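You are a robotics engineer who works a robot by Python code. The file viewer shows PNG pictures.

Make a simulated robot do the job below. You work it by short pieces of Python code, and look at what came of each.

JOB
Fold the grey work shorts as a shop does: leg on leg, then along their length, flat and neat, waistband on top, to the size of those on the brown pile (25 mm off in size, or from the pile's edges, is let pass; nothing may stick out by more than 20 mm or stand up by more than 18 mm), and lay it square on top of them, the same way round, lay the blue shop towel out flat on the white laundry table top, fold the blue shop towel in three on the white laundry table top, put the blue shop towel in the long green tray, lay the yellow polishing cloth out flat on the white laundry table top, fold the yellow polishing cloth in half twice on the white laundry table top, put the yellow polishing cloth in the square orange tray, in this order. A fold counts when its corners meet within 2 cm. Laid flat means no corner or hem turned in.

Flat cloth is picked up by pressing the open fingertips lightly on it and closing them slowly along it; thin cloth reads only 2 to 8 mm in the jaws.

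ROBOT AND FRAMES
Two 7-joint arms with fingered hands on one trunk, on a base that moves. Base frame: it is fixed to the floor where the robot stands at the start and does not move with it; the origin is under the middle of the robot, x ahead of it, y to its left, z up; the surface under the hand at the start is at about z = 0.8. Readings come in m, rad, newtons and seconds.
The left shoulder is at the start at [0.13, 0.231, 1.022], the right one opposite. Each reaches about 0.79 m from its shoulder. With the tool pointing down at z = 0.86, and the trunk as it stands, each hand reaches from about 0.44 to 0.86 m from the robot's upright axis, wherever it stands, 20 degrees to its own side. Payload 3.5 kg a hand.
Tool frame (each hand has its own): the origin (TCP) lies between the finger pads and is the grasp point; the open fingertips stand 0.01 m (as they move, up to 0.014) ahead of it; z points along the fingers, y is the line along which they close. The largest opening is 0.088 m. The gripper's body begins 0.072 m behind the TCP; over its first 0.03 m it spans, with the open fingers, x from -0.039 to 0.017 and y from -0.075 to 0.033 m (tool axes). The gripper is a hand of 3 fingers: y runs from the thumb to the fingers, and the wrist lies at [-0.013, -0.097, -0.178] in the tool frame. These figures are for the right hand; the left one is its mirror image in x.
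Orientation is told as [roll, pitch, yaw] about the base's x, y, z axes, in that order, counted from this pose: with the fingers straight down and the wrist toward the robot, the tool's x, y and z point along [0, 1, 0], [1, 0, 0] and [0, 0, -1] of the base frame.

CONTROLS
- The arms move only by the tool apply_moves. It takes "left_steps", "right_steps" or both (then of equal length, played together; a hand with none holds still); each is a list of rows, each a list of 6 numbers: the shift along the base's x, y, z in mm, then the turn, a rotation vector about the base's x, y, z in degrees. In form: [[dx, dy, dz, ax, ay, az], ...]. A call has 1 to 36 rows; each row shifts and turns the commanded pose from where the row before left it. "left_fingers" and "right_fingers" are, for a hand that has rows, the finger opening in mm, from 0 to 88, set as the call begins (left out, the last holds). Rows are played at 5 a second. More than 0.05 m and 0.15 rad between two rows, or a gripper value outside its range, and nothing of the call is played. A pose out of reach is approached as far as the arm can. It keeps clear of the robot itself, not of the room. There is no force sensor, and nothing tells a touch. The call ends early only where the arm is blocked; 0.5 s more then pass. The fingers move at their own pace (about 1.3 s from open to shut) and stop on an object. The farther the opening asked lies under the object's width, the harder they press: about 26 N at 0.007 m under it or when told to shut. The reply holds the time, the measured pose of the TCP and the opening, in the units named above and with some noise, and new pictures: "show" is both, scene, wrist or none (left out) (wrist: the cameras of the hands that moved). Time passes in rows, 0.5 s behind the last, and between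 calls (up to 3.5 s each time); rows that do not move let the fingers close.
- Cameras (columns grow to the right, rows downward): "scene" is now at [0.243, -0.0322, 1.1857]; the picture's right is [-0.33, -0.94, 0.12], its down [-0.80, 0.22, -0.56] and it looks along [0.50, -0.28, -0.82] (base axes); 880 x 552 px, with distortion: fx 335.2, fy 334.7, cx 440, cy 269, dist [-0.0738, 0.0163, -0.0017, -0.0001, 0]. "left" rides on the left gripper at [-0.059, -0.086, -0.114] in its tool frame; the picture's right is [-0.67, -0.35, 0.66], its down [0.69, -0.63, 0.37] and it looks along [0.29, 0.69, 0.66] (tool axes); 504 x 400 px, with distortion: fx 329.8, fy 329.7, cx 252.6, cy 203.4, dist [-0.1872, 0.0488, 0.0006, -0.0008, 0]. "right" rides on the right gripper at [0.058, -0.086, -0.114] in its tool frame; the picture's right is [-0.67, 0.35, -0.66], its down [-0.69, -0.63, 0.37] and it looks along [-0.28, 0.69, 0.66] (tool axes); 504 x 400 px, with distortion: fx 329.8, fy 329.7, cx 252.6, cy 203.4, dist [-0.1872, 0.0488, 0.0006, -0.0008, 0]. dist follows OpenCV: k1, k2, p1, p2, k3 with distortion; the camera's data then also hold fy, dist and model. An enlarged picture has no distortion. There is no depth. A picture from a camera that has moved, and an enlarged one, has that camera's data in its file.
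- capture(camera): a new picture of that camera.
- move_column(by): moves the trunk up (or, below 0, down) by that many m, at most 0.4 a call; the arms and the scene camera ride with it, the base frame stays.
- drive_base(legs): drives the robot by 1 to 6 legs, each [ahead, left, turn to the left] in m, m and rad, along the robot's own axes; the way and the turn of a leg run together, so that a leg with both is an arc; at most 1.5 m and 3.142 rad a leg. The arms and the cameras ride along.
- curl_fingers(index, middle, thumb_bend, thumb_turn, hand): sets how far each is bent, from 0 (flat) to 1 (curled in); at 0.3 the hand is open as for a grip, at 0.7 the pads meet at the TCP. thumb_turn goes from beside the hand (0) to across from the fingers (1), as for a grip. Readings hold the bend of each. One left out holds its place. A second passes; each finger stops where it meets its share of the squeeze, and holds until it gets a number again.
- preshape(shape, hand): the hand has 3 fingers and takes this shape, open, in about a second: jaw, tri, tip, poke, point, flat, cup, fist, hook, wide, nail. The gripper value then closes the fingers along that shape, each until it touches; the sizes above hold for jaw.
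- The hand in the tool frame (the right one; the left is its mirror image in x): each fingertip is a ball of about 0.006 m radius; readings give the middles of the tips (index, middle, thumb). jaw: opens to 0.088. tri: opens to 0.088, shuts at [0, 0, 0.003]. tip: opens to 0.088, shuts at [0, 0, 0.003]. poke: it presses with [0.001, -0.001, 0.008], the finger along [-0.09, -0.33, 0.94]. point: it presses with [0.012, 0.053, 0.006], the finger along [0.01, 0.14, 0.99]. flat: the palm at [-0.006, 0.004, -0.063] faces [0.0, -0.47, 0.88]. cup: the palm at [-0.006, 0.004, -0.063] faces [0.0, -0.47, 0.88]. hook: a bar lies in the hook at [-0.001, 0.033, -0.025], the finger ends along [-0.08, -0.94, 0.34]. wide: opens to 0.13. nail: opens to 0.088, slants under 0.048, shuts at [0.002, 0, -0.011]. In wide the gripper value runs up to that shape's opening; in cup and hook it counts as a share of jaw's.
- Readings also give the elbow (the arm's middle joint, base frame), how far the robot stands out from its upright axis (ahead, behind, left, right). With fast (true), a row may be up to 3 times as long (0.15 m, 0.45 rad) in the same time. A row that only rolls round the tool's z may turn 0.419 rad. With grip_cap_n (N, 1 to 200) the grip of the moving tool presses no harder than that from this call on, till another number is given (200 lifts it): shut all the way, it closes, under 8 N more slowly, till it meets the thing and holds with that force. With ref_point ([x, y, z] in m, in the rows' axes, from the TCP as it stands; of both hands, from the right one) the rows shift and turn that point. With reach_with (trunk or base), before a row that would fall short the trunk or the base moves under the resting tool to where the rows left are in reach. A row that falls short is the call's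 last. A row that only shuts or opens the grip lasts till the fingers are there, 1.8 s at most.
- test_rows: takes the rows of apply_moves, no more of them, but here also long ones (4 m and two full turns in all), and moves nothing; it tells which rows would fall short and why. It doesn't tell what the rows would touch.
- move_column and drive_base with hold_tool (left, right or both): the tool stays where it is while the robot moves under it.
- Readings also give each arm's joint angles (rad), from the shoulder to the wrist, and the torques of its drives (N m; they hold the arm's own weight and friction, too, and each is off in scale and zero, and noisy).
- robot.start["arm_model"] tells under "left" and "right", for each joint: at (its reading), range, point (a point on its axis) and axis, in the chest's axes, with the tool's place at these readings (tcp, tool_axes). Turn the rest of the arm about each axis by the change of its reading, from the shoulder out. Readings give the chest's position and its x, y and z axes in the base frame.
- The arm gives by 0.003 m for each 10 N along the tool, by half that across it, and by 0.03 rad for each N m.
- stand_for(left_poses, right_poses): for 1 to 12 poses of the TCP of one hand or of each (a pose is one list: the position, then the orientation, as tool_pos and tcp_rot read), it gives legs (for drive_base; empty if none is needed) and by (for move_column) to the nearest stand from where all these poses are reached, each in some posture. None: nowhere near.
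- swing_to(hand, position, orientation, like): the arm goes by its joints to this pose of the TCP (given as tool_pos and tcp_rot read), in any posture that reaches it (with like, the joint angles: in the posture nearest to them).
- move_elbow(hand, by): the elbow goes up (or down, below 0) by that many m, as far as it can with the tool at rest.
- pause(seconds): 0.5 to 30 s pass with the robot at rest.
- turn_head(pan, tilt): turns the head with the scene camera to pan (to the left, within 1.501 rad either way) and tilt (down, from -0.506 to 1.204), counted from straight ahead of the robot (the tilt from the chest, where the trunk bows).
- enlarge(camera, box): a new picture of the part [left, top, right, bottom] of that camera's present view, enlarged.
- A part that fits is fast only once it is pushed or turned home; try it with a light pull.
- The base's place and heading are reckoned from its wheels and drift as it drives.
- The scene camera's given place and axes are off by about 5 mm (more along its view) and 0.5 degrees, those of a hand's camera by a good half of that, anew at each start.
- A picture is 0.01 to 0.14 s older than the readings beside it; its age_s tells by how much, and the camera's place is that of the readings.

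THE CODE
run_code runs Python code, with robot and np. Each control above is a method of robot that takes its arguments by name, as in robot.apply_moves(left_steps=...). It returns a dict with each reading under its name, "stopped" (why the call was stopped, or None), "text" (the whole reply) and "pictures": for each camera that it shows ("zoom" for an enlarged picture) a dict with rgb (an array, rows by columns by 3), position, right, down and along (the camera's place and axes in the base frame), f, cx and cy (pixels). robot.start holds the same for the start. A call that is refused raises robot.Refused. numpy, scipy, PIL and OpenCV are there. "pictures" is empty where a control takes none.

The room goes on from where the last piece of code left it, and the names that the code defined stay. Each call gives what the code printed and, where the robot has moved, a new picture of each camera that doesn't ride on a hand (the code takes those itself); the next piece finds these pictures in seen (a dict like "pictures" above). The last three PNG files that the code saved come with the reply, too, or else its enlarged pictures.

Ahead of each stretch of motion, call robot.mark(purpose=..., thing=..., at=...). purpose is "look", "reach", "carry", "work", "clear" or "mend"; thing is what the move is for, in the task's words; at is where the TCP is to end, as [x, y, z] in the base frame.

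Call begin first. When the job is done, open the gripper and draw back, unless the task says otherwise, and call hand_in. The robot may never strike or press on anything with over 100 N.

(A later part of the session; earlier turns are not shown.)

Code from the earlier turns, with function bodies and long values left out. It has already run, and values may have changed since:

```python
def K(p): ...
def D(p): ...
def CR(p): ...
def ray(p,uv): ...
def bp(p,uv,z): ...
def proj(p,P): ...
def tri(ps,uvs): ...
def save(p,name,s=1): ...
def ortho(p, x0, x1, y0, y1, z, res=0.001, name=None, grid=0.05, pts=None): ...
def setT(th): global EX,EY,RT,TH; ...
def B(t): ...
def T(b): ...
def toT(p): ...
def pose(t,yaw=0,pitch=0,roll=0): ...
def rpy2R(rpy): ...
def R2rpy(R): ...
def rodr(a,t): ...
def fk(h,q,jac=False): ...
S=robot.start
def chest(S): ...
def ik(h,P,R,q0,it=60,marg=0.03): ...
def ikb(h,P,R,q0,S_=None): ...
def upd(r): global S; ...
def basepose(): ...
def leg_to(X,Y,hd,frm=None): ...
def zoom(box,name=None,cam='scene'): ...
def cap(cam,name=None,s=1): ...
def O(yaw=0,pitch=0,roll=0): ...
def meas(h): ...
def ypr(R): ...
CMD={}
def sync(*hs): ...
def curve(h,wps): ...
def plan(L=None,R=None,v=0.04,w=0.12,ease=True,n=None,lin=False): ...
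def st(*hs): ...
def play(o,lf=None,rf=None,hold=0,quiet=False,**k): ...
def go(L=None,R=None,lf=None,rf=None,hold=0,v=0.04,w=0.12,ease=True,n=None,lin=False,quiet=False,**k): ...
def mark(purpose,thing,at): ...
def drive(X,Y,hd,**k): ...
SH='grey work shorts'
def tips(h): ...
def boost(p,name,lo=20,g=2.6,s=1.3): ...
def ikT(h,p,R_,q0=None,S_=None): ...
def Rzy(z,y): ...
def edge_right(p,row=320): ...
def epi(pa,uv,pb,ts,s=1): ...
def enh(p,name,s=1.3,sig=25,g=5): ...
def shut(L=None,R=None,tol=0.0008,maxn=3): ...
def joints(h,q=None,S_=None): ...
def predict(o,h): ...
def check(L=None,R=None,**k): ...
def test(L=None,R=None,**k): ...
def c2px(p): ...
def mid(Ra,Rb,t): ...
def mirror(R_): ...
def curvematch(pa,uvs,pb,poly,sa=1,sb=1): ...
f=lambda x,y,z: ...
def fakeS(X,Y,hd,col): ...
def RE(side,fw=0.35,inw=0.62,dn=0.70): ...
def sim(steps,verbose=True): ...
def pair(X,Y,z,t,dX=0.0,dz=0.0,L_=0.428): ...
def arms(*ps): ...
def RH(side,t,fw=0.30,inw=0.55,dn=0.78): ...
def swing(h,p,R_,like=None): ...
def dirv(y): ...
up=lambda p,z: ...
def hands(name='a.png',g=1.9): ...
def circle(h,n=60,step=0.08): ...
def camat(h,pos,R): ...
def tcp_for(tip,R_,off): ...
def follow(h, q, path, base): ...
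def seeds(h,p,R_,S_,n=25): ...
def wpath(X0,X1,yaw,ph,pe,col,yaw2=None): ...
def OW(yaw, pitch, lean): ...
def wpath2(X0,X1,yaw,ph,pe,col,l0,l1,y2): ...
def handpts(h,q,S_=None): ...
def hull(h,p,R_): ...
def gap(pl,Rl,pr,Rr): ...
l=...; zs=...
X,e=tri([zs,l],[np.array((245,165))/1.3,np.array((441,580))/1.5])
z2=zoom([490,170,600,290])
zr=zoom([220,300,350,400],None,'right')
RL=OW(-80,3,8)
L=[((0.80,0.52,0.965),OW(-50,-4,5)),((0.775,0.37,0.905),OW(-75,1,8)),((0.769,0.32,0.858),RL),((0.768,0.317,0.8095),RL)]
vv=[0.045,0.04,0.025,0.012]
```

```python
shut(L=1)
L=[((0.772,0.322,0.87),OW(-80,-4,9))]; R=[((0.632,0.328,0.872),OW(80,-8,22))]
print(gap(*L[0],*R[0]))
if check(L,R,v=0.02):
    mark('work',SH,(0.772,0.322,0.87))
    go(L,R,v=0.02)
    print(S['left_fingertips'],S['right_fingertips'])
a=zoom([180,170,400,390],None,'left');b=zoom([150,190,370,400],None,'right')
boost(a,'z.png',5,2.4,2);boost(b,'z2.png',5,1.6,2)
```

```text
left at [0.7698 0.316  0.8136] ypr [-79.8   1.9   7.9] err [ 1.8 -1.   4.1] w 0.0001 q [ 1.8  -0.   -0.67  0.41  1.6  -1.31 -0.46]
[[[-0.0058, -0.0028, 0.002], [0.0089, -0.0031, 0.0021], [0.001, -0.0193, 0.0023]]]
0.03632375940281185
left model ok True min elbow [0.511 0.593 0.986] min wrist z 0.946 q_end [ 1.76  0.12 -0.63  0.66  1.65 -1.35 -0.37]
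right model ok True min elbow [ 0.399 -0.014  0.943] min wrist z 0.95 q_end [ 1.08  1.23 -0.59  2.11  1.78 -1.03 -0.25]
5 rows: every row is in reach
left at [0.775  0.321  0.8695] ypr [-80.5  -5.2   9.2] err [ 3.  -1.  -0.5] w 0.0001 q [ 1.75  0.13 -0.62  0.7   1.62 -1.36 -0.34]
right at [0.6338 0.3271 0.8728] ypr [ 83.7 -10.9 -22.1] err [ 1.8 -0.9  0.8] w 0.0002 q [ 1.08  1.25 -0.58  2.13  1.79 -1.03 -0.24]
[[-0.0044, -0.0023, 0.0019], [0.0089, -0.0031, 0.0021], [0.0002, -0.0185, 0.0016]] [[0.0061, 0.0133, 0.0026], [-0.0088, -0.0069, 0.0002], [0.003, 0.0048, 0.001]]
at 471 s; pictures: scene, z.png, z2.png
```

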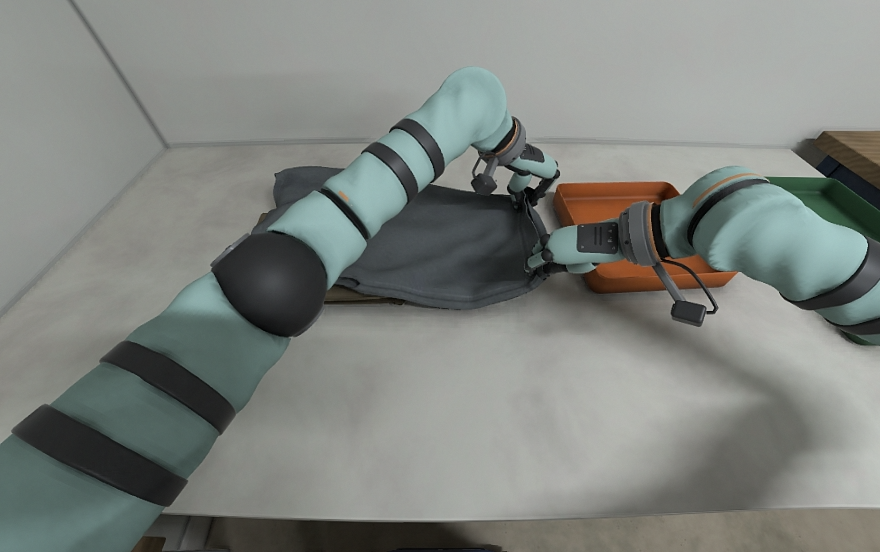

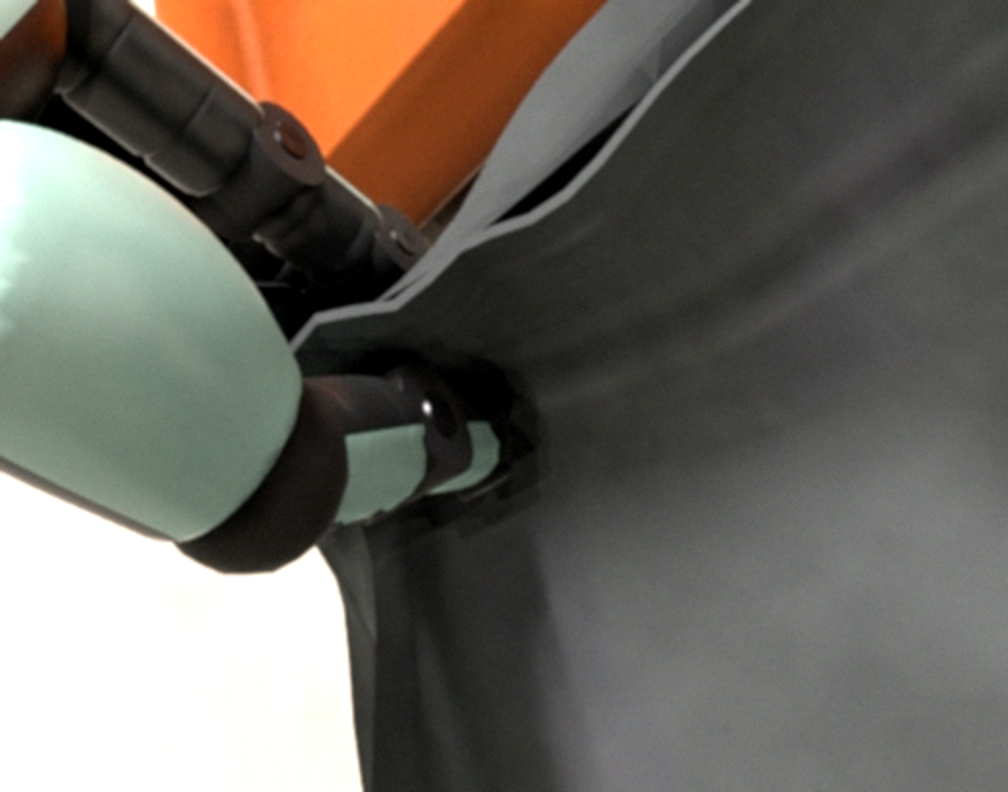

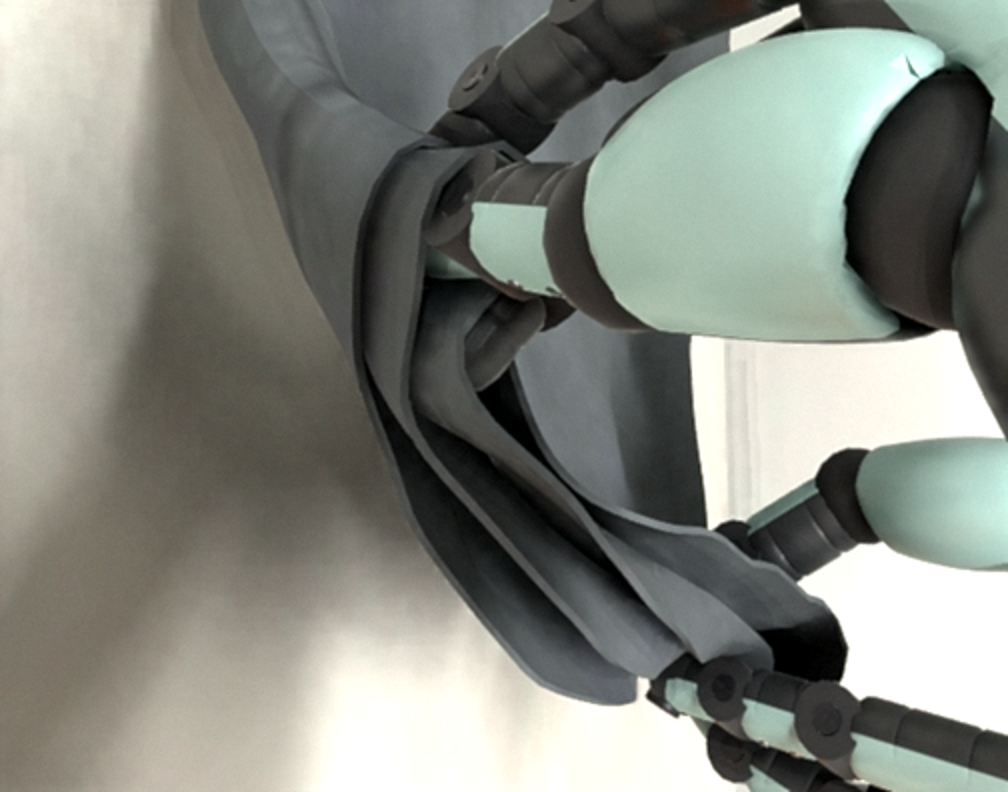

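```python
d=ray(b,np.array((635,690))/2)[0]; p=np.array(b['position']); print('A at X=.785',(p+d*(0.785-p[0])/d[0]).round(3))
z0=zoom([225,155,365,290]); boost(z0,'z2.png',15,2.2,1)
L=[((0.772,0.305,0.895),OW(-78,-8,10)),((0.772,0.28,0.905),OW(-77,-12,12))]; R=[((0.632,0.311,0.897),OW(80,-8,22)),((0.632,0.286,0.907),OW(80,-8,22))]
print([round(gap(a[0],a[1],b_[0],b_[1]),3) for a,b_ in zip(L,R)])
if check(L,R,v=0.012):
    mark('work',SH,(0.772,0.28,0.905))
    go(L,R,v=0.012)
z1=zoom([225,155,365,290]); boost(z1,'z.png',15,2.2,1)
r=cap('right'); boost(r,'a.png',5,1.6,2)
```

```text
A at X=.785 [0.785 0.324 0.852]
[np.float64(0.031), np.float64(0.024)]
left model ok True min elbow [0.517 0.607 0.984] min wrist z 0.997 q_end [ 1.76  0.09 -0.6   0.73  1.56 -1.18 -0.35]
right model ok True min elbow [ 0.397 -0.02   0.96 ] min wrist z 0.986 q_end [ 1.04  1.38 -0.48  2.09  2.02 -1.05 -0.39]
6 rows: every row is in reach
left at [0.7711 0.2802 0.9072] ypr [-79.8 -14.5  11.9] err [-0.9  0.2  2.2] w 0.0001 q [ 1.77  0.13 -0.66  0.78  1.6  -1.18 -0.31]
right at [0.6324 0.2852 0.9063] ypr [ 83.7 -11.2 -21.9] err [ 0.4 -0.8 -0.7] w 0.0002 q [ 1.05  1.39 -0.47  2.1   2.03 -1.05 -0.37]
at 473 s; pictures: scene, z2.png, z.png, a.png
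```

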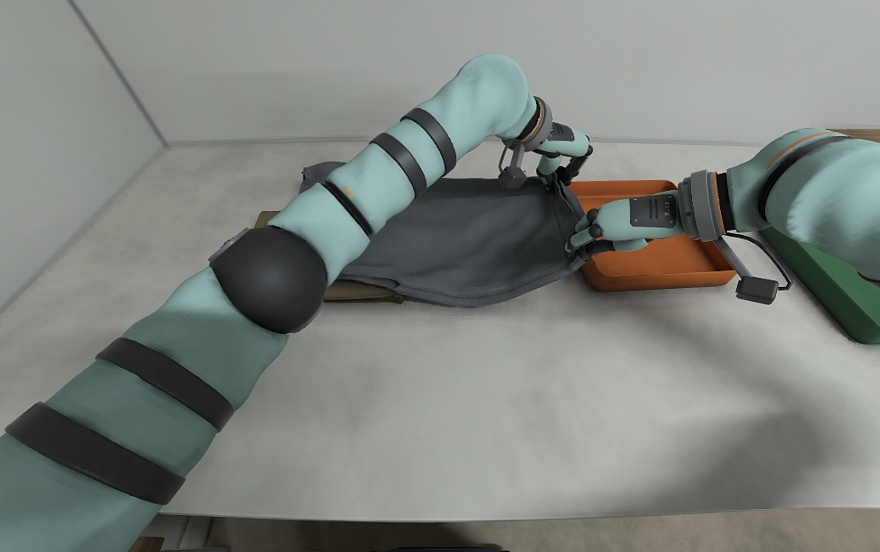

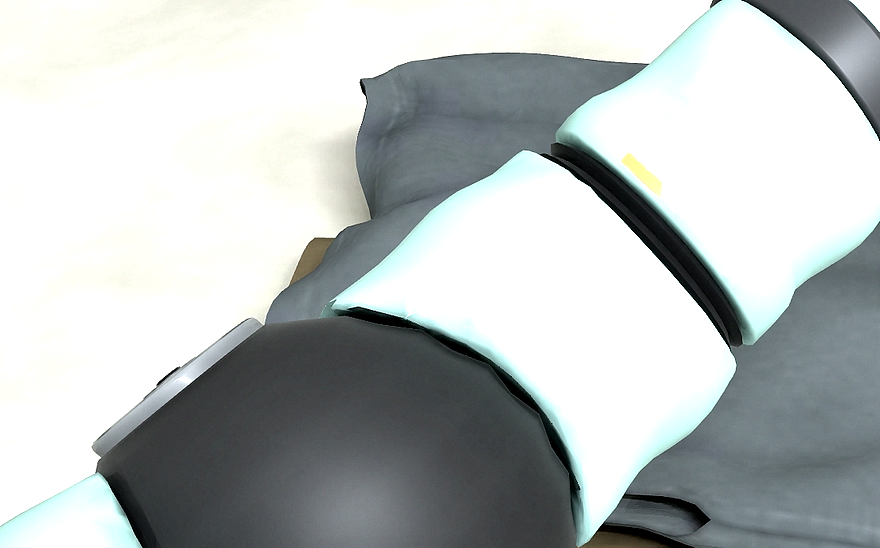

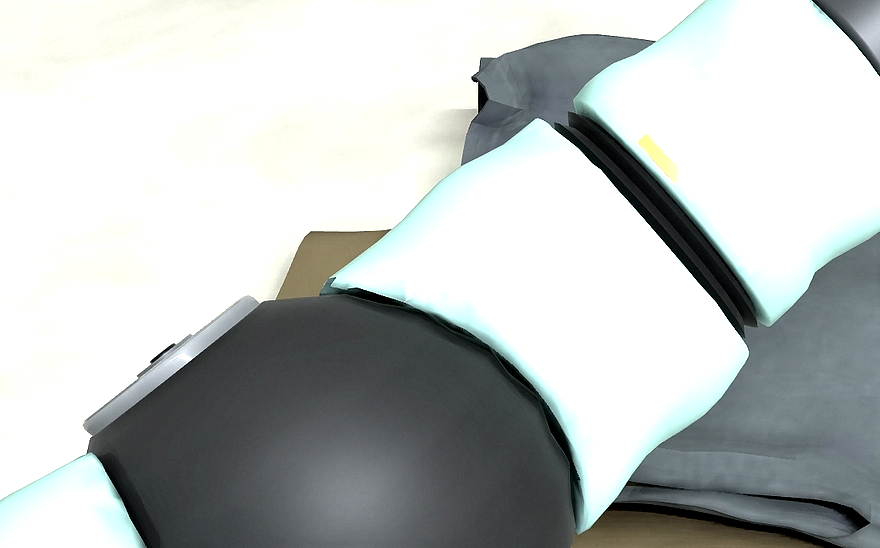

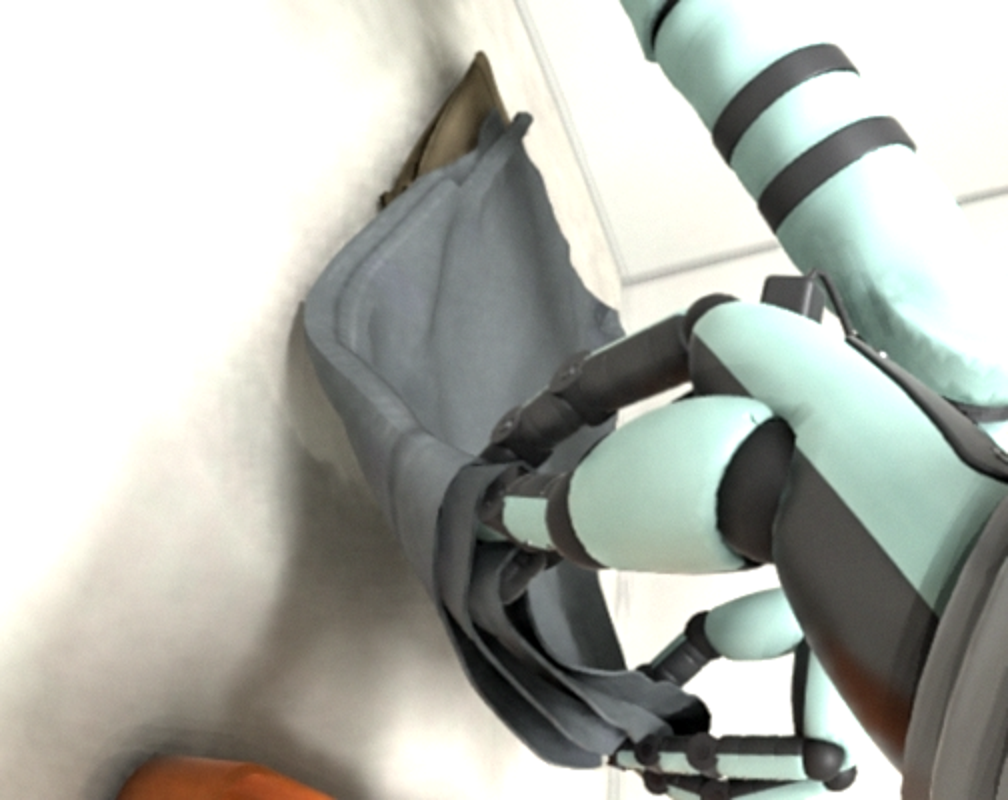

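```python
print('crotch',bp(z0,np.array((710,518)),0.84).round(3),bp(z1,np.array((872,520)),0.84).round(3))
print('H2',bp(z0,np.array((361,80)),0.86).round(3),bp(z1,np.array((473,77)),0.86).round(3),bp(z1,np.array((473,77)),0.85).round(3))
print('H1',[bp(z1,np.array((481,59)),z_).round(3) for z_ in (0.825,0.835,0.845)])
print('pile corner',bp(z0,np.array((314,238)),0.82).round(3),bp(z1,np.array((310,232)),0.82).round(3))
zr=zoom([215,15,335,175],None,'right'); boost(zr,'z2.png',10,1.6,2)
```

```text
crotch [0.636 0.573 0.84 ] [0.633 0.515 0.84 ]
H2 [0.874 0.768 0.86 ] [0.871 0.714 0.86 ] [0.886 0.721 0.85 ]
H1 [array([0.94 , 0.74 , 0.825]), array([0.924, 0.732, 0.835]), array([0.909, 0.725, 0.845])]
pile corner [0.811 0.783 0.82 ] [0.811 0.783 0.82 ]
at 473 s; pictures: z2.png
```

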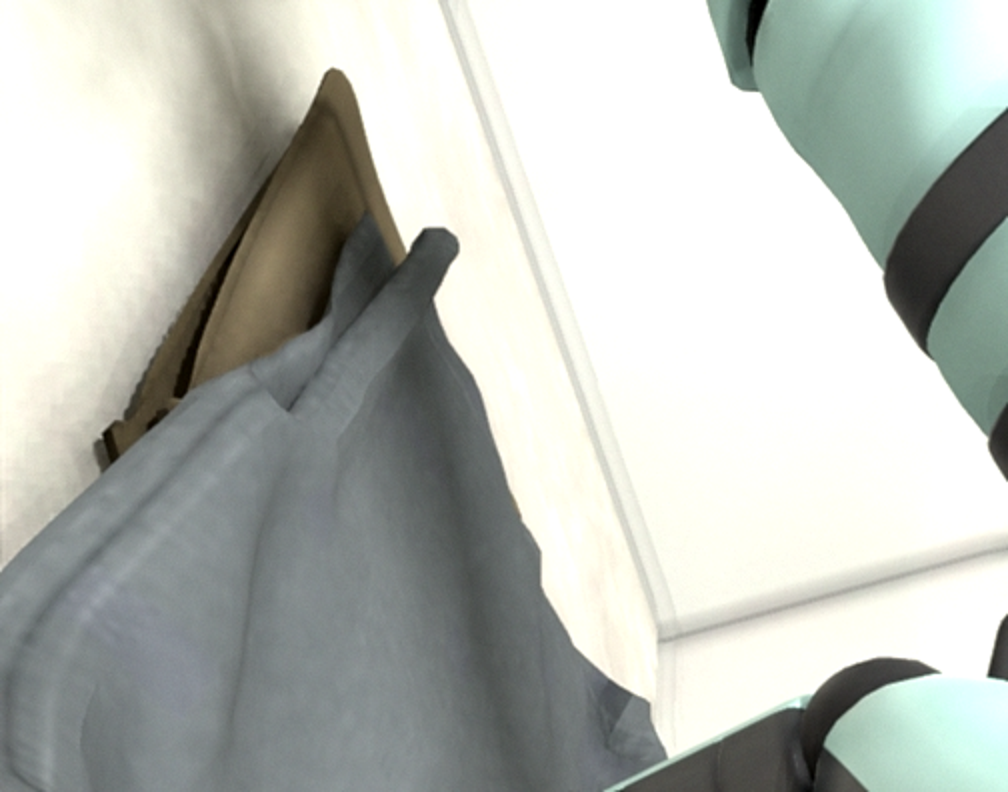

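```python
YZ=[(0.35,0.995),(0.45,1.055),(0.56,1.062),(0.66,1.02),(0.715,0.945),(0.733,0.882)]
Lo=[OW(-76,-14,13),OW(-74,-18,15),OW(-72,-22,17),OW(-70,-25,19),OW(-68,-25,20),OW(-68,-25,20)]
Ro=[OW(80,-15,22),OW(80,-20,22),OW(80,-24,22),OW(80,-24,22),OW(80,-22,22),OW(80,-20,22)]
XL=[0.776,0.779,0.781,0.782,0.782,0.782]
L=[((x,y,z_),o) for x,(y,z_),o in zip(XL,YZ,Lo)]; R=[((x-0.14,y+0.002,z_),o) for x,(y,z_),o in zip(XL,YZ,Ro)]
print([round(gap(a[0],a[1],b_[0],b_[1]),3) for a,b_ in zip(L,R)])
print(check(L,R,v=0.03))
sim([('arms',L[:3],R[:3]),('arms',L[3:],R[3:])])
```

```text
[np.float64(0.029), np.float64(0.031), np.float64(0.033), np.float64(0.033), np.float64(0.029), np.float64(0.029)]
left model ok True min elbow [0.426 0.879 0.876] min wrist z 0.96 q_end [ 1.    0.83  0.02  1.26  2.17 -1.48 -0.85]
right model ok True min elbow [0.516 0.306 0.956] min wrist z 0.976 q_end [ 1.69  0.16 -1.05  1.33  1.11 -0.82  0.2 ]
22 rows: every row is in reach
False
  left True elbow [0.516 0.601 0.99 ] wristz 1.019 Ymax 0.81 [ 1.56  0.77 -0.31  1.29  2.02 -1.5  -0.29]
  right True elbow [ 0.373 -0.039  0.988] wristz 1.021 Ymax 0.45 [ 1.77  0.72 -0.78  1.77  1.67 -1.06  0.16]
  left True elbow [0.426 0.879 0.876] wristz 0.96 Ymax 0.9 [ 1.    0.83  0.02  1.26  2.17 -1.48 -0.85]
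  right True elbow [0.516 0.306 0.956] wristz 0.976 Ymax 0.63 [ 1.68  0.16 -1.05  1.33  1.11 -0.82  0.2 ]
at 473 s; pictures: scene
```

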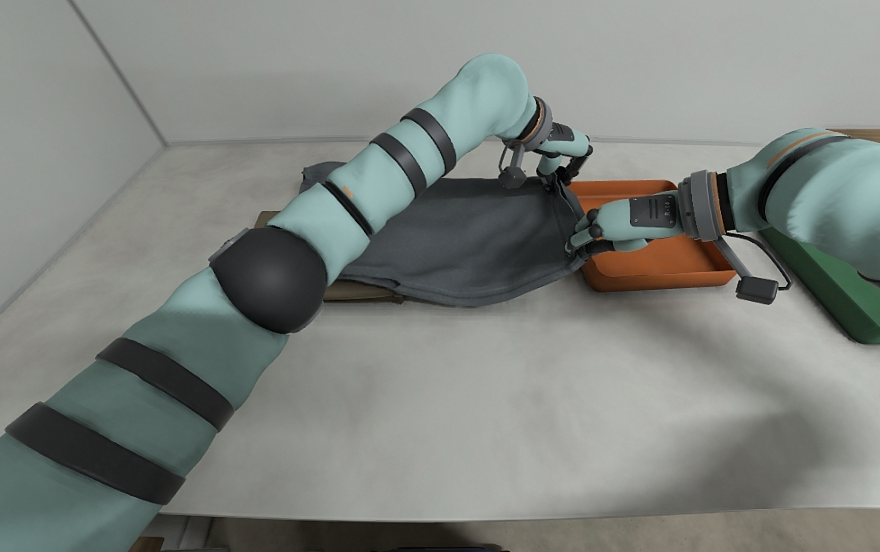

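```python
mark('work',SH,(0.781,0.56,1.062))
go(L[:3],R[:3],v=0.03)
zs=zoom([230,40,470,330]); boost(zs,'z.png',15,2.2,1.5)
c=circle('left')
for q,e in c[::4]: print(q.round(2),e.round(3))
print(T(S['left_elbow']))
```

```text
left at [0.7824 0.5634 1.0632] ypr [-79.4 -26.   17.9] err [1.4 3.4 1.2] w 0.0001 q [ 1.57  0.77 -0.3   1.31  2.03 -1.52 -0.27]
right at [0.6411 0.5625 1.0627] ypr [ 90.5 -25.6 -24.2] err [0.1 0.5 0.7] w 0.0002 q [ 1.78  0.72 -0.78  1.78  1.67 -1.07  0.18]
[ 2.57  0.03  2.32  1.32 -0.29 -2.1  -1.3 ] [0.46  0.566 1.183]
[ 2.5  -0.03  2.17  1.32 -0.09 -2.23 -1.17] [0.467 0.556 1.162]
[ 2.43 -0.07  2.03  1.32  0.11 -2.34 -1.03] [0.474 0.55  1.141]
[ 2.35 -0.1   1.89  1.33  0.31 -2.45 -0.88] [0.481 0.547 1.12 ]
[ 2.26 -0.12  1.75  1.33  0.52 -2.55 -0.72] [0.487 0.548 1.099]
[ 2.18 -0.13  1.6   1.33  0.73 -2.64 -0.57] [0.494 0.551 1.078]
[ 2.09 -0.13  1.45  1.33  0.93 -2.71 -0.41] [0.5   0.557 1.057]
[ 1.99 -0.11  1.29  1.33  1.13 -2.75 -0.26] [0.507 0.568 1.035]
[ 1.89 -0.07  1.09  1.32  1.32 -2.73 -0.15] [0.514 0.586 1.011]
[ 1.77  0.01  0.88  1.32  1.47 -2.63 -0.08] [0.52  0.612 0.987]
[ 1.68  0.11  0.66  1.31  1.58 -2.47 -0.07] [0.525 0.644 0.969]
[ 1.61  0.23  0.46  1.31  1.66 -2.28 -0.08] [0.527 0.68  0.959]
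[ 1.56  0.37  0.27  1.31  1.75 -2.09 -0.11] [0.526 0.717 0.956]
[ 1.54  0.5   0.08  1.3   1.84 -1.9  -0.15] [0.523 0.753 0.962]
[ 1.54  0.64 -0.11  1.3   1.93 -1.7  -0.2 ] [0.517 0.786 0.976]
[ 1.57  0.77 -0.3   1.31  2.03 -1.52 -0.27] [0.509 0.814 0.995]
[ 1.62  0.89 -0.5   1.31  2.14 -1.35 -0.34] [0.5   0.835 1.019]
[ 1.7   0.99 -0.71  1.31  2.25 -1.21 -0.43] [0.491 0.85  1.045]
[ 1.79  1.06 -0.92  1.32  2.39 -1.08 -0.53] [0.482 0.859 1.071]
[ 1.91  1.12 -1.13  1.32  2.53 -0.98 -0.64] [0.474 0.863 1.096]
[ 2.02  1.15 -1.34  1.33  2.68 -0.9  -0.76] [0.467 0.863 1.119]
[ 2.13  1.16 -1.52  1.33  2.83 -0.84 -0.87] [0.46  0.859 1.138]
[ 2.13  1.16 -1.52  1.33  2.83 -0.84 -0.87] [0.46  0.859 1.138]
[ 2.13  1.16 -1.52  1.33  2.83 -0.84 -0.87] [0.46  0.859 1.138]
[ 2.13  1.16 -1.52  1.33  2.83 -0.84 -0.87] [0.46  0.859 1.138]
[ 2.13  1.16 -1.52  1.33  2.83 -0.84 -0.87] [0.46  0.859 1.138]
[ 2.13  1.16 -1.52  1.33  2.83 -0.84 -0.87] [0.46  0.859 1.138]
[ 2.13  1.16 -1.52  1.33  2.83 -0.84 -0.87] [0.46  0.859 1.138]
[ 2.13  1.16 -1.52  1.33  2.83 -0.84 -0.87] [0.46  0.859 1.138]
[ 2.13  1.16 -1.52  1.33  2.83 -0.84 -0.87] [0.46  0.859 1.138]
[ 2.13  1.16 -1.52  1.33  2.83 -0.84 -0.87] [0.46  0.859 1.138]
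[0.5075 0.8141 0.9941]
at 477 s; pictures: scene, z.png
```

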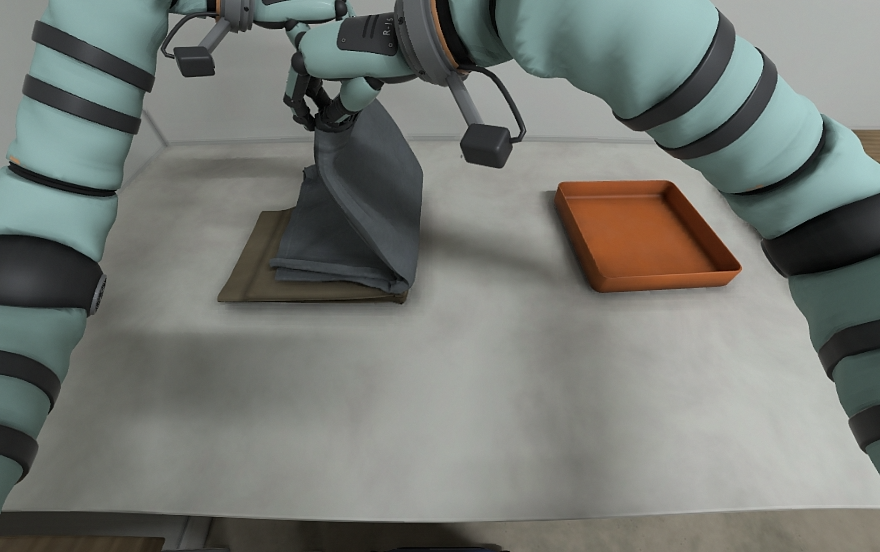

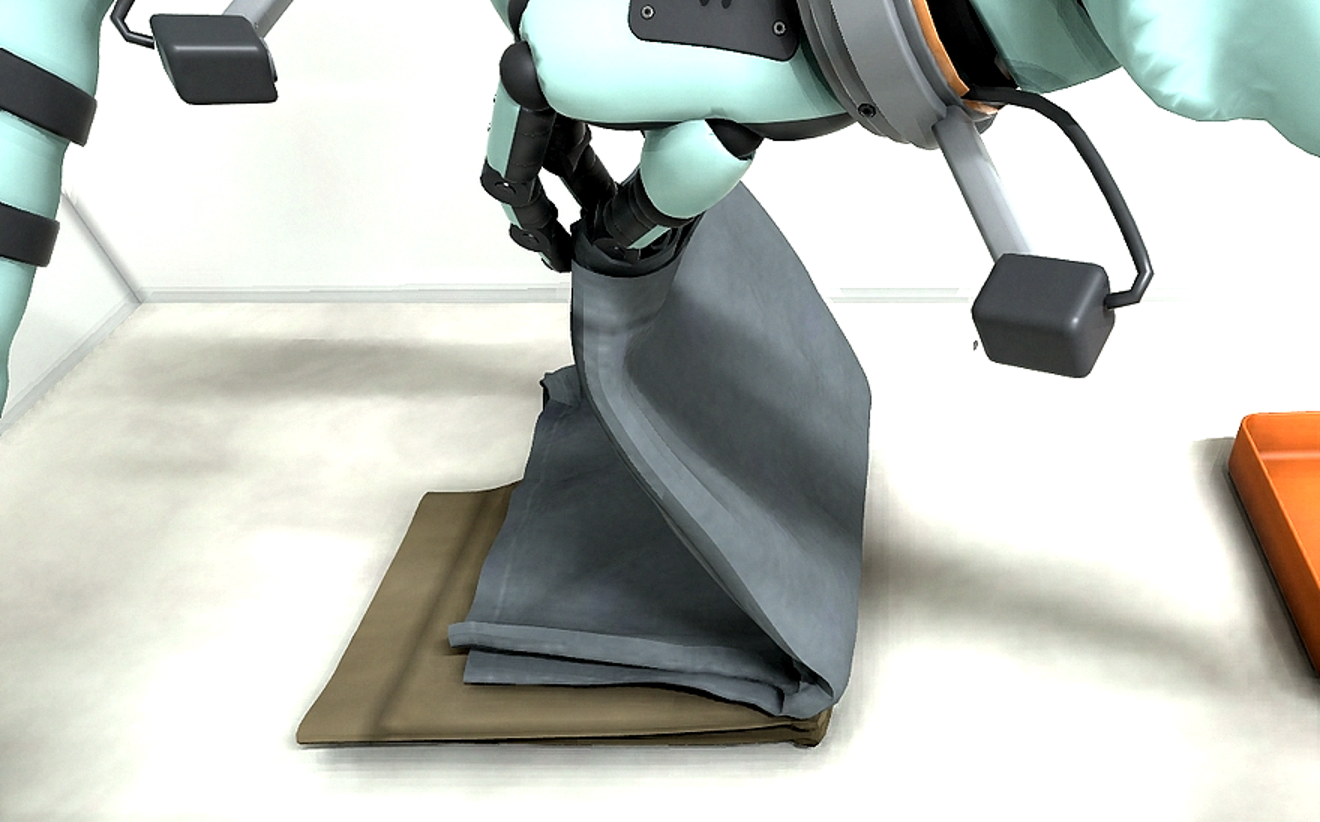

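```python
r=upd(robot.move_elbow(hand='left',by=0.075)); print(r['stopped'],T(S['left_elbow']))
if check(L[3:],R[3:],v=0.025):
    mark('work',SH,(0.782,0.715,0.945))
    go(L[3:5],R[3:5],v=0.025)
    print(T(S['left_elbow']),T(S['right_elbow']))
    zs=zoom([200,110,470,330]); boost(zs,'z.png',15,2.2,1.4)
    l=cap('left');r=cap('right')
    boost({'rgb':np.hstack([l['rgb'],r['rgb']])},'a.png',5,1.8,1.5)
```

```text
None [0.478  0.8613 1.0737]
left model ok True min elbow [0.411 0.935 0.962] min wrist z 0.96 q_end [ 1.16  1.22 -0.66  1.28  2.69 -1.03 -1.23]
right model ok True min elbow [0.518 0.306 0.955] min wrist z 0.976 q_end [ 1.69  0.17 -1.05  1.35  1.11 -0.83  0.21]
12 rows: every row is in reach
left at [0.7819 0.7132 0.9462] ypr [-78.5 -31.   21.3] err [-0.1 -1.8  1.2] w 0.0001 q [ 1.23  1.21 -0.56  1.34  2.55 -1.1  -0.98]
right at [0.6415 0.7178 0.9454] ypr [ 89.4 -24.1 -23.8] err [-0.5  0.8  0.4] w 0.0002 q [ 1.76  0.25 -0.98  1.44  1.22 -0.9   0.24]
[0.4178 0.9287 0.9799] [0.526  0.2853 0.9889]
at 482 s; pictures: scene, z.png, a.png
```

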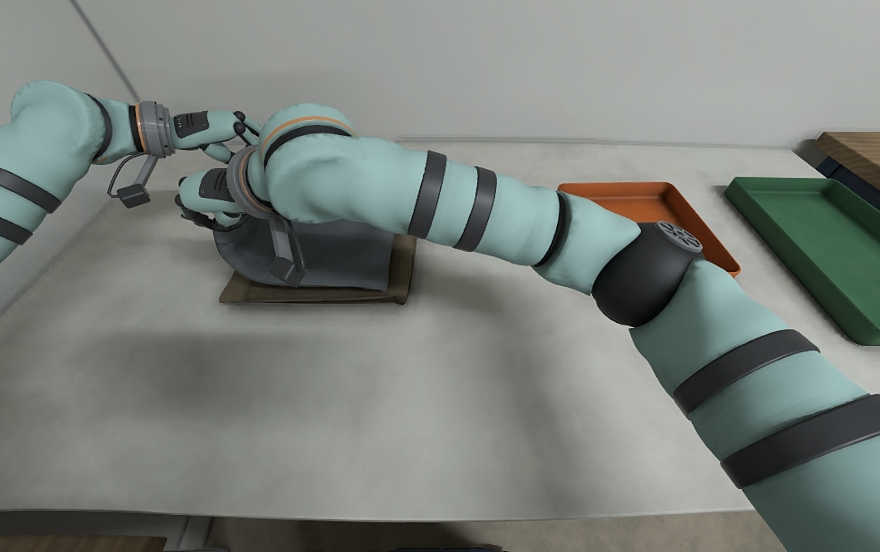

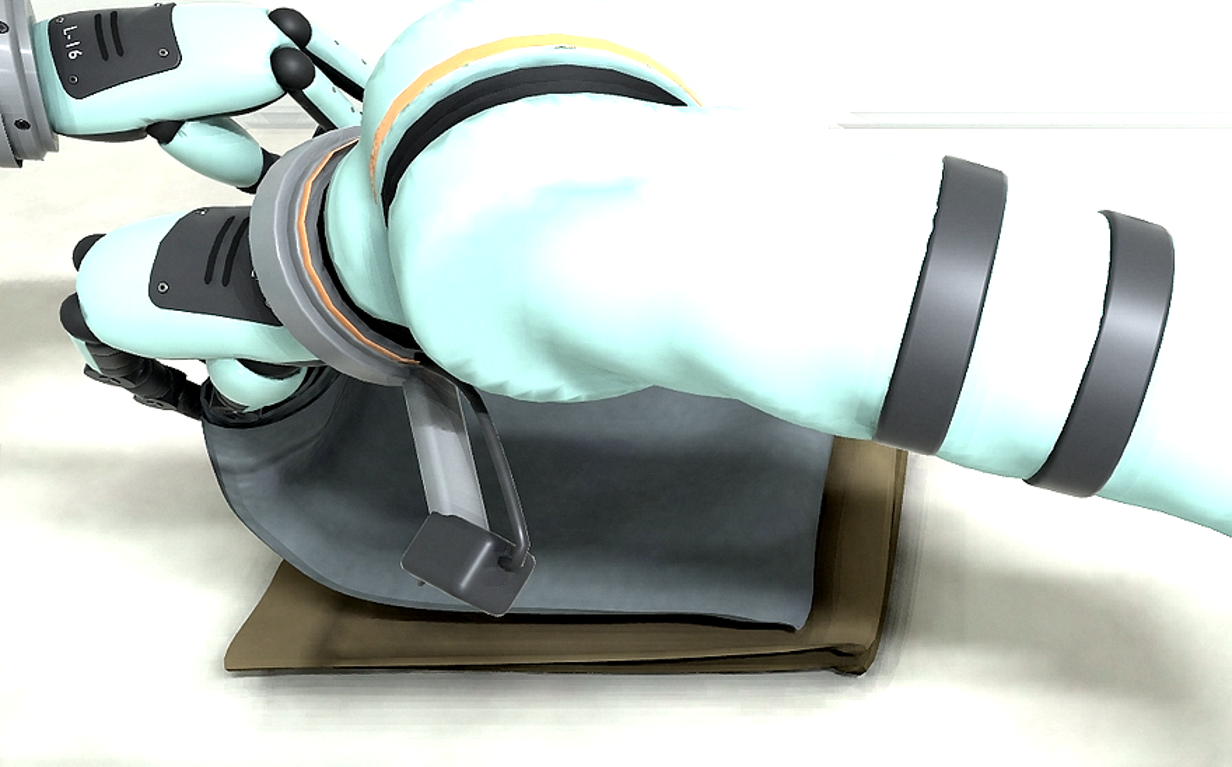

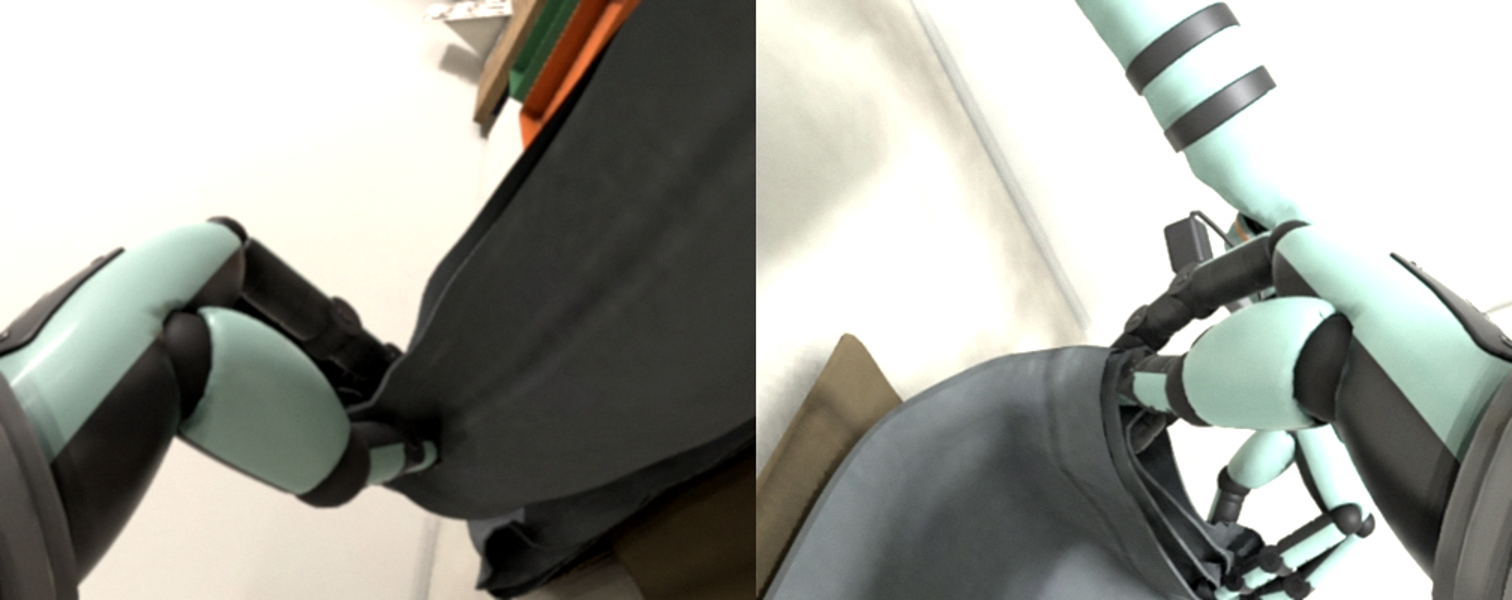

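```python
for u in [(800,628),(812,600),(822,510),(832,440)]: print('fold',bp(zs,np.array(u)/1.4,0.835).round(3),bp(zs,np.array(u)/1.4,0.848).round(3))
for u in [(866,672),(880,630),(905,460),(226,668),(845,648)]: print('pile',bp(zs,np.array(u)/1.4,0.805).round(3),bp(zs,np.array(u)/1.4,0.82).round(3))
for u in [(400,597),(550,612),(700,618)]: print('near edge',bp(zs,np.array(u)/1.4,0.84).round(3),bp(zs,np.array(u)/1.4,0.855).round(3))
zl=zoom([290,270,504,400],None,'left'); boost(zl,'z2.png',0,3.2,2)
for u in [(477,587),(555,585),(612,540),(720,465)]: print('L',bp(l,np.array(u)/1.5,0.82).round(3),bp(l,np.array(u)/1.5,0.835).round(3))
```

```text
fold [0.625 0.541 0.835] [0.616 0.538 0.848]
fold [0.64  0.537 0.835] [0.63  0.535 0.848]
fold [0.691 0.538 0.835] [0.679 0.535 0.848]
fold [0.737 0.538 0.835] [0.723 0.535 0.848]
pile [0.624 0.516 0.805] [0.614 0.514 0.82 ]
pile [0.647 0.511 0.805] [0.636 0.509 0.82 ]
pile [0.754 0.505 0.805] [0.738 0.504 0.82 ]
pile [0.625 0.793 0.805] [0.615 0.781 0.82 ]
pile [0.637 0.526 0.805] [0.626 0.523 0.82 ]
near edge [0.637 0.708 0.84 ] [0.625 0.698 0.855]
near edge [0.629 0.643 0.84 ] [0.618 0.636 0.855]
near edge [0.627 0.581 0.84 ] [0.615 0.576 0.855]
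L [0.963 0.69  0.82 ] [0.934 0.701 0.835]
L [0.878 0.71  0.82 ] [0.858 0.72  0.835]
L [0.835 0.701 0.82 ] [0.818 0.711 0.835]
L [0.77  0.695 0.82 ] [0.76  0.706 0.835]
at 482 s; pictures: z2.png
```

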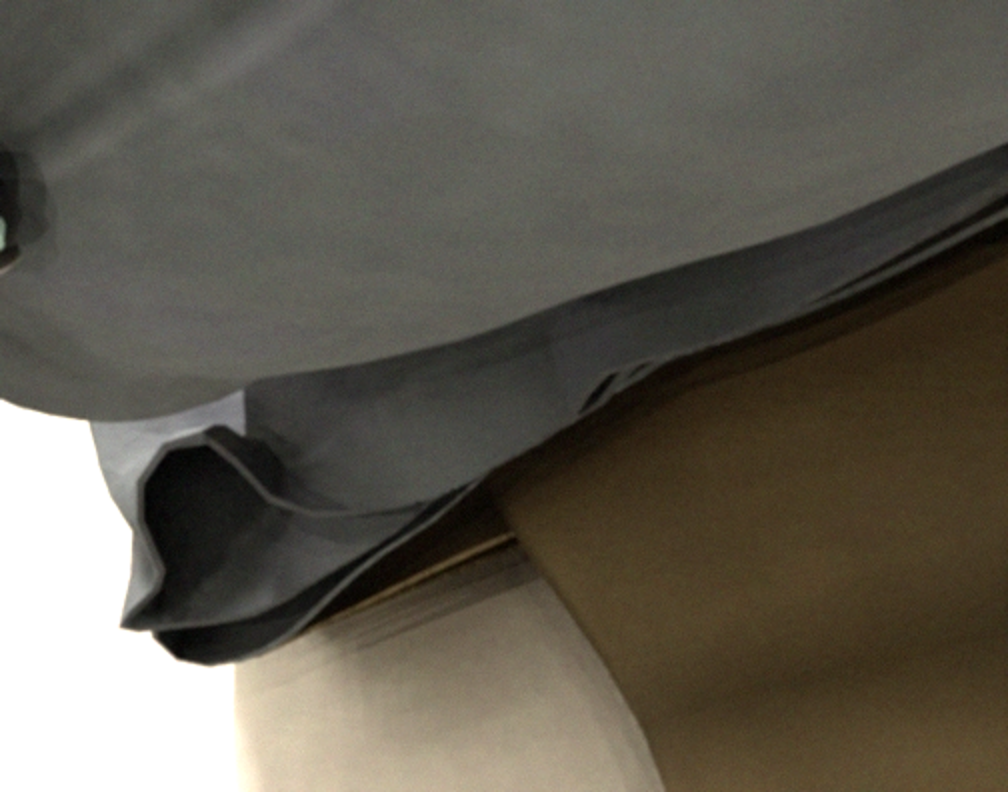

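```python
def onX(p,uv,X):
    d=ray(p,uv)[0]; o=np.array(p['position']); return o+d*(X-o[0])/d[0]
for X_ in (0.618,0.626):
    P=np.array([onX(zs,np.array(u)/1.4,X_) for u in [(805,615),(700,616),(550,612),(400,597),(335,590),(290,565),(255,535),(230,500),(212,460),(203,422)]])
    print(P[:,1:].round(3).tolist(), np.linalg.norm(np.diff(P,axis=0),axis=1).sum())
```

```text
[[0.535, 0.854], [0.577, 0.853], [0.636, 0.855], [0.691, 0.864], [0.715, 0.868], [0.725, 0.883], [0.73, 0.9], [0.729, 0.919], [0.725, 0.939], [0.719, 0.956]] 0.2738218703075071
[[0.538, 0.843], [0.581, 0.842], [0.641, 0.844], [0.698, 0.854], [0.722, 0.858], [0.733, 0.874], [0.738, 0.891], [0.737, 0.91], [0.733, 0.931], [0.727, 0.949]] 0.2820312320962667
at 482 s; pictures: none, as the robot has not moved
```

```python
def pair(YZ,Lo,Ro,X=0.782):
    return [((X,y,z_),o) for (y,z_),o in zip(YZ,Lo)],[((X-0.14,y+0.002,z_),o) for (y,z_),o in zip(YZ,Ro)]
L,R=pair([(0.665,1.02),(0.59,1.072),(0.535,1.072)],[OW(-70,-25,19),OW(-72,-22,17),OW(-72,-22,17)],[OW(80,-23,22),OW(80,-22,22),OW(80,-20,22)])
if check(L,R,v=0.03):
    mark('mend',SH,(0.782,0.535,1.072))
    go(L,R,v=0.03)
    zs=zoom([230,40,470,330]); boost(zs,'z.png',15,2.2,1.5)
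```

```text
left model ok True min elbow [0.421 0.929 0.976] min wrist z 1.023 q_end [ 1.79  0.96 -0.86  1.28  2.28 -1.11 -0.45]
right model ok True min elbow [0.526 0.288 0.987] min wrist z 1.036 q_end [ 1.8   0.78 -0.77  1.78  1.77 -1.15  0.17]
9 rows: every row is in reach
left at [0.7819 0.5353 1.0748] ypr [-79.5 -26.2  18.2] err [-0.1  0.3  2.8] w 0.0001 q [ 1.79  0.97 -0.84  1.3   2.27 -1.12 -0.43]
right at [0.6402 0.5355 1.0735] ypr [ 88.8 -22.3 -23.5] err [-1.8 -1.5  1.5] w 0.0002 q [ 1.81  0.78 -0.77  1.79  1.77 -1.16  0.18]
at 484 s; pictures: scene, z.png
```

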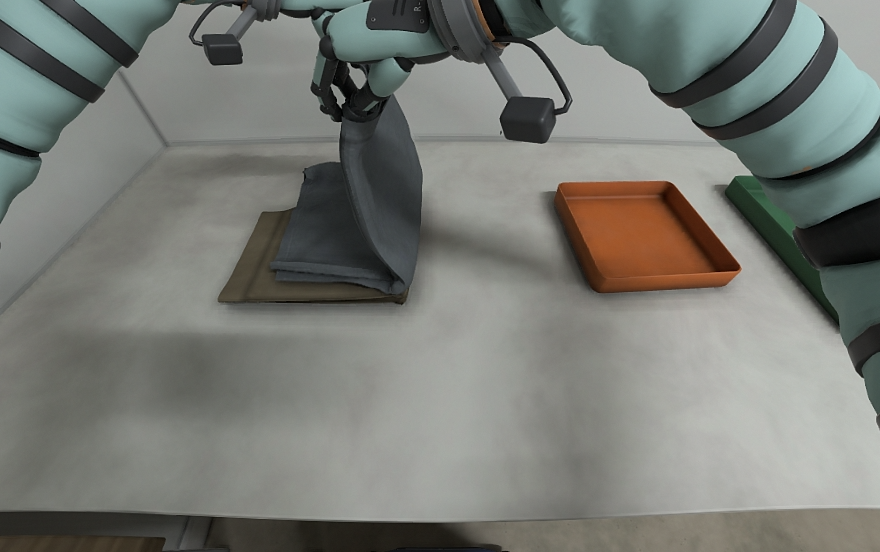

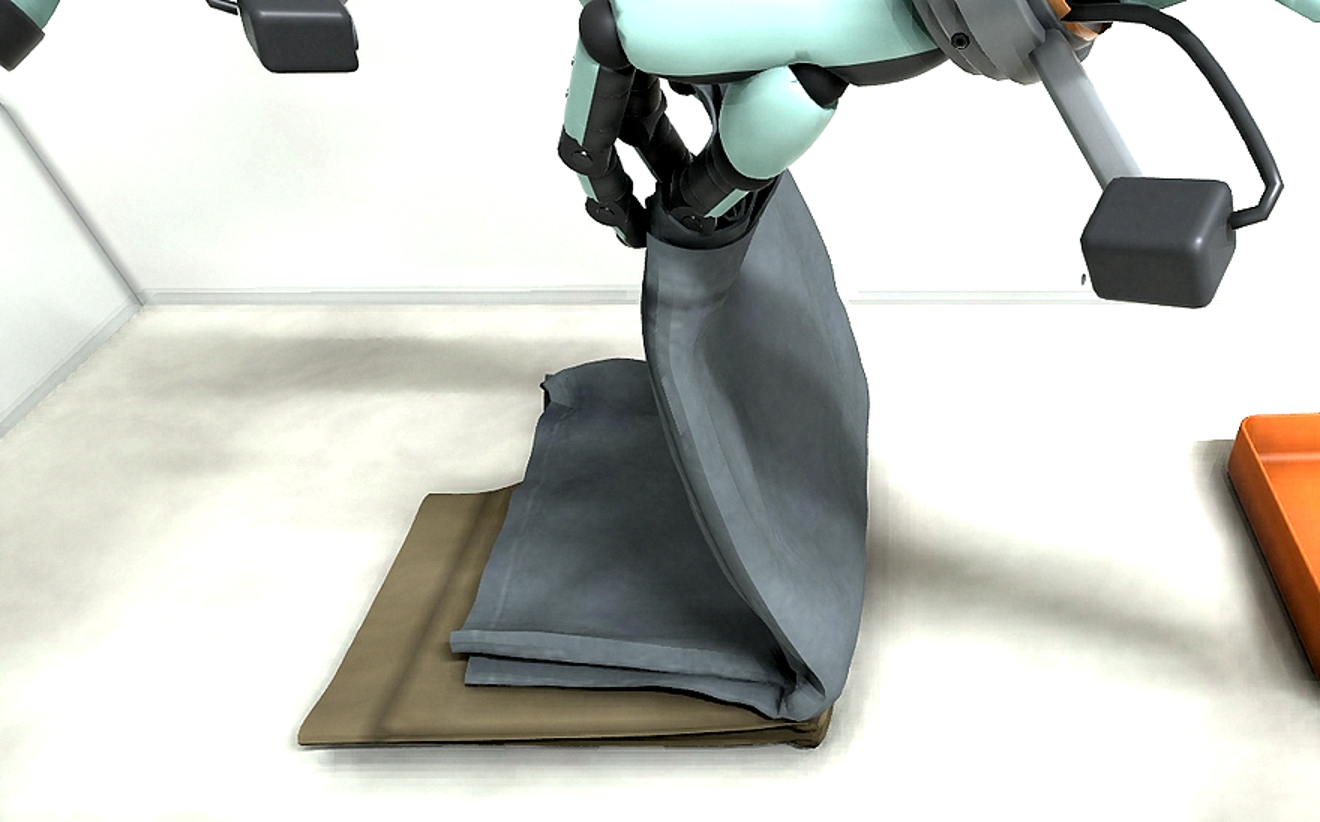

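```python
L,R=pair([(0.55,1.03),(0.595,0.975),(0.645,0.925)],[OW(-72,-22,17),OW(-71,-24,18),OW(-70,-25,19)],[OW(80,-20,22),OW(80,-18,22),OW(80,-15,22)])
print([round(gap(a[0],a[1],b_[0],b_[1]),3) for a,b_ in zip(L,R)])
if check(L,R,v=0.025):
    mark('work',SH,(0.782,0.645,0.925))
    go(L,R,v=0.025)
    zs=zoom([200,110,470,330]); boost(zs,'z.png',15,2.2,1.4)
    l=cap('left');r=cap('right')
    boost({'rgb':np.hstack([l['rgb'],r['rgb']])},'a.png',5,1.8,1.5)
```

```text
[np.float64(0.032), np.float64(0.031), np.float64(0.03)]
left model ok True min elbow [0.441 0.906 0.963] min wrist z 1.006 q_end [ 1.27  1.1  -0.63  1.4   2.38 -0.98 -0.91]
right model ok True min elbow [0.531 0.233 0.983] min wrist z 1.028 q_end [ 1.7   0.42 -0.99  1.63  1.3  -1.05  0.3 ]
9 rows: every row is in reach
left at [0.7823 0.645  0.9257] ypr [-79.7 -30.3  21. ] err [0.3 0.  0.7] w 0.0001 q [ 1.27  1.12 -0.64  1.44  2.39 -0.95 -0.91]
right at [0.6405 0.6474 0.9257] ypr [ 86.6 -17.4 -22.8] err [-1.5  0.4  0.7] w 0.0002 q [ 1.71  0.43 -0.99  1.65  1.29 -1.06  0.32]
at 488 s; pictures: scene, z.png, a.png
```

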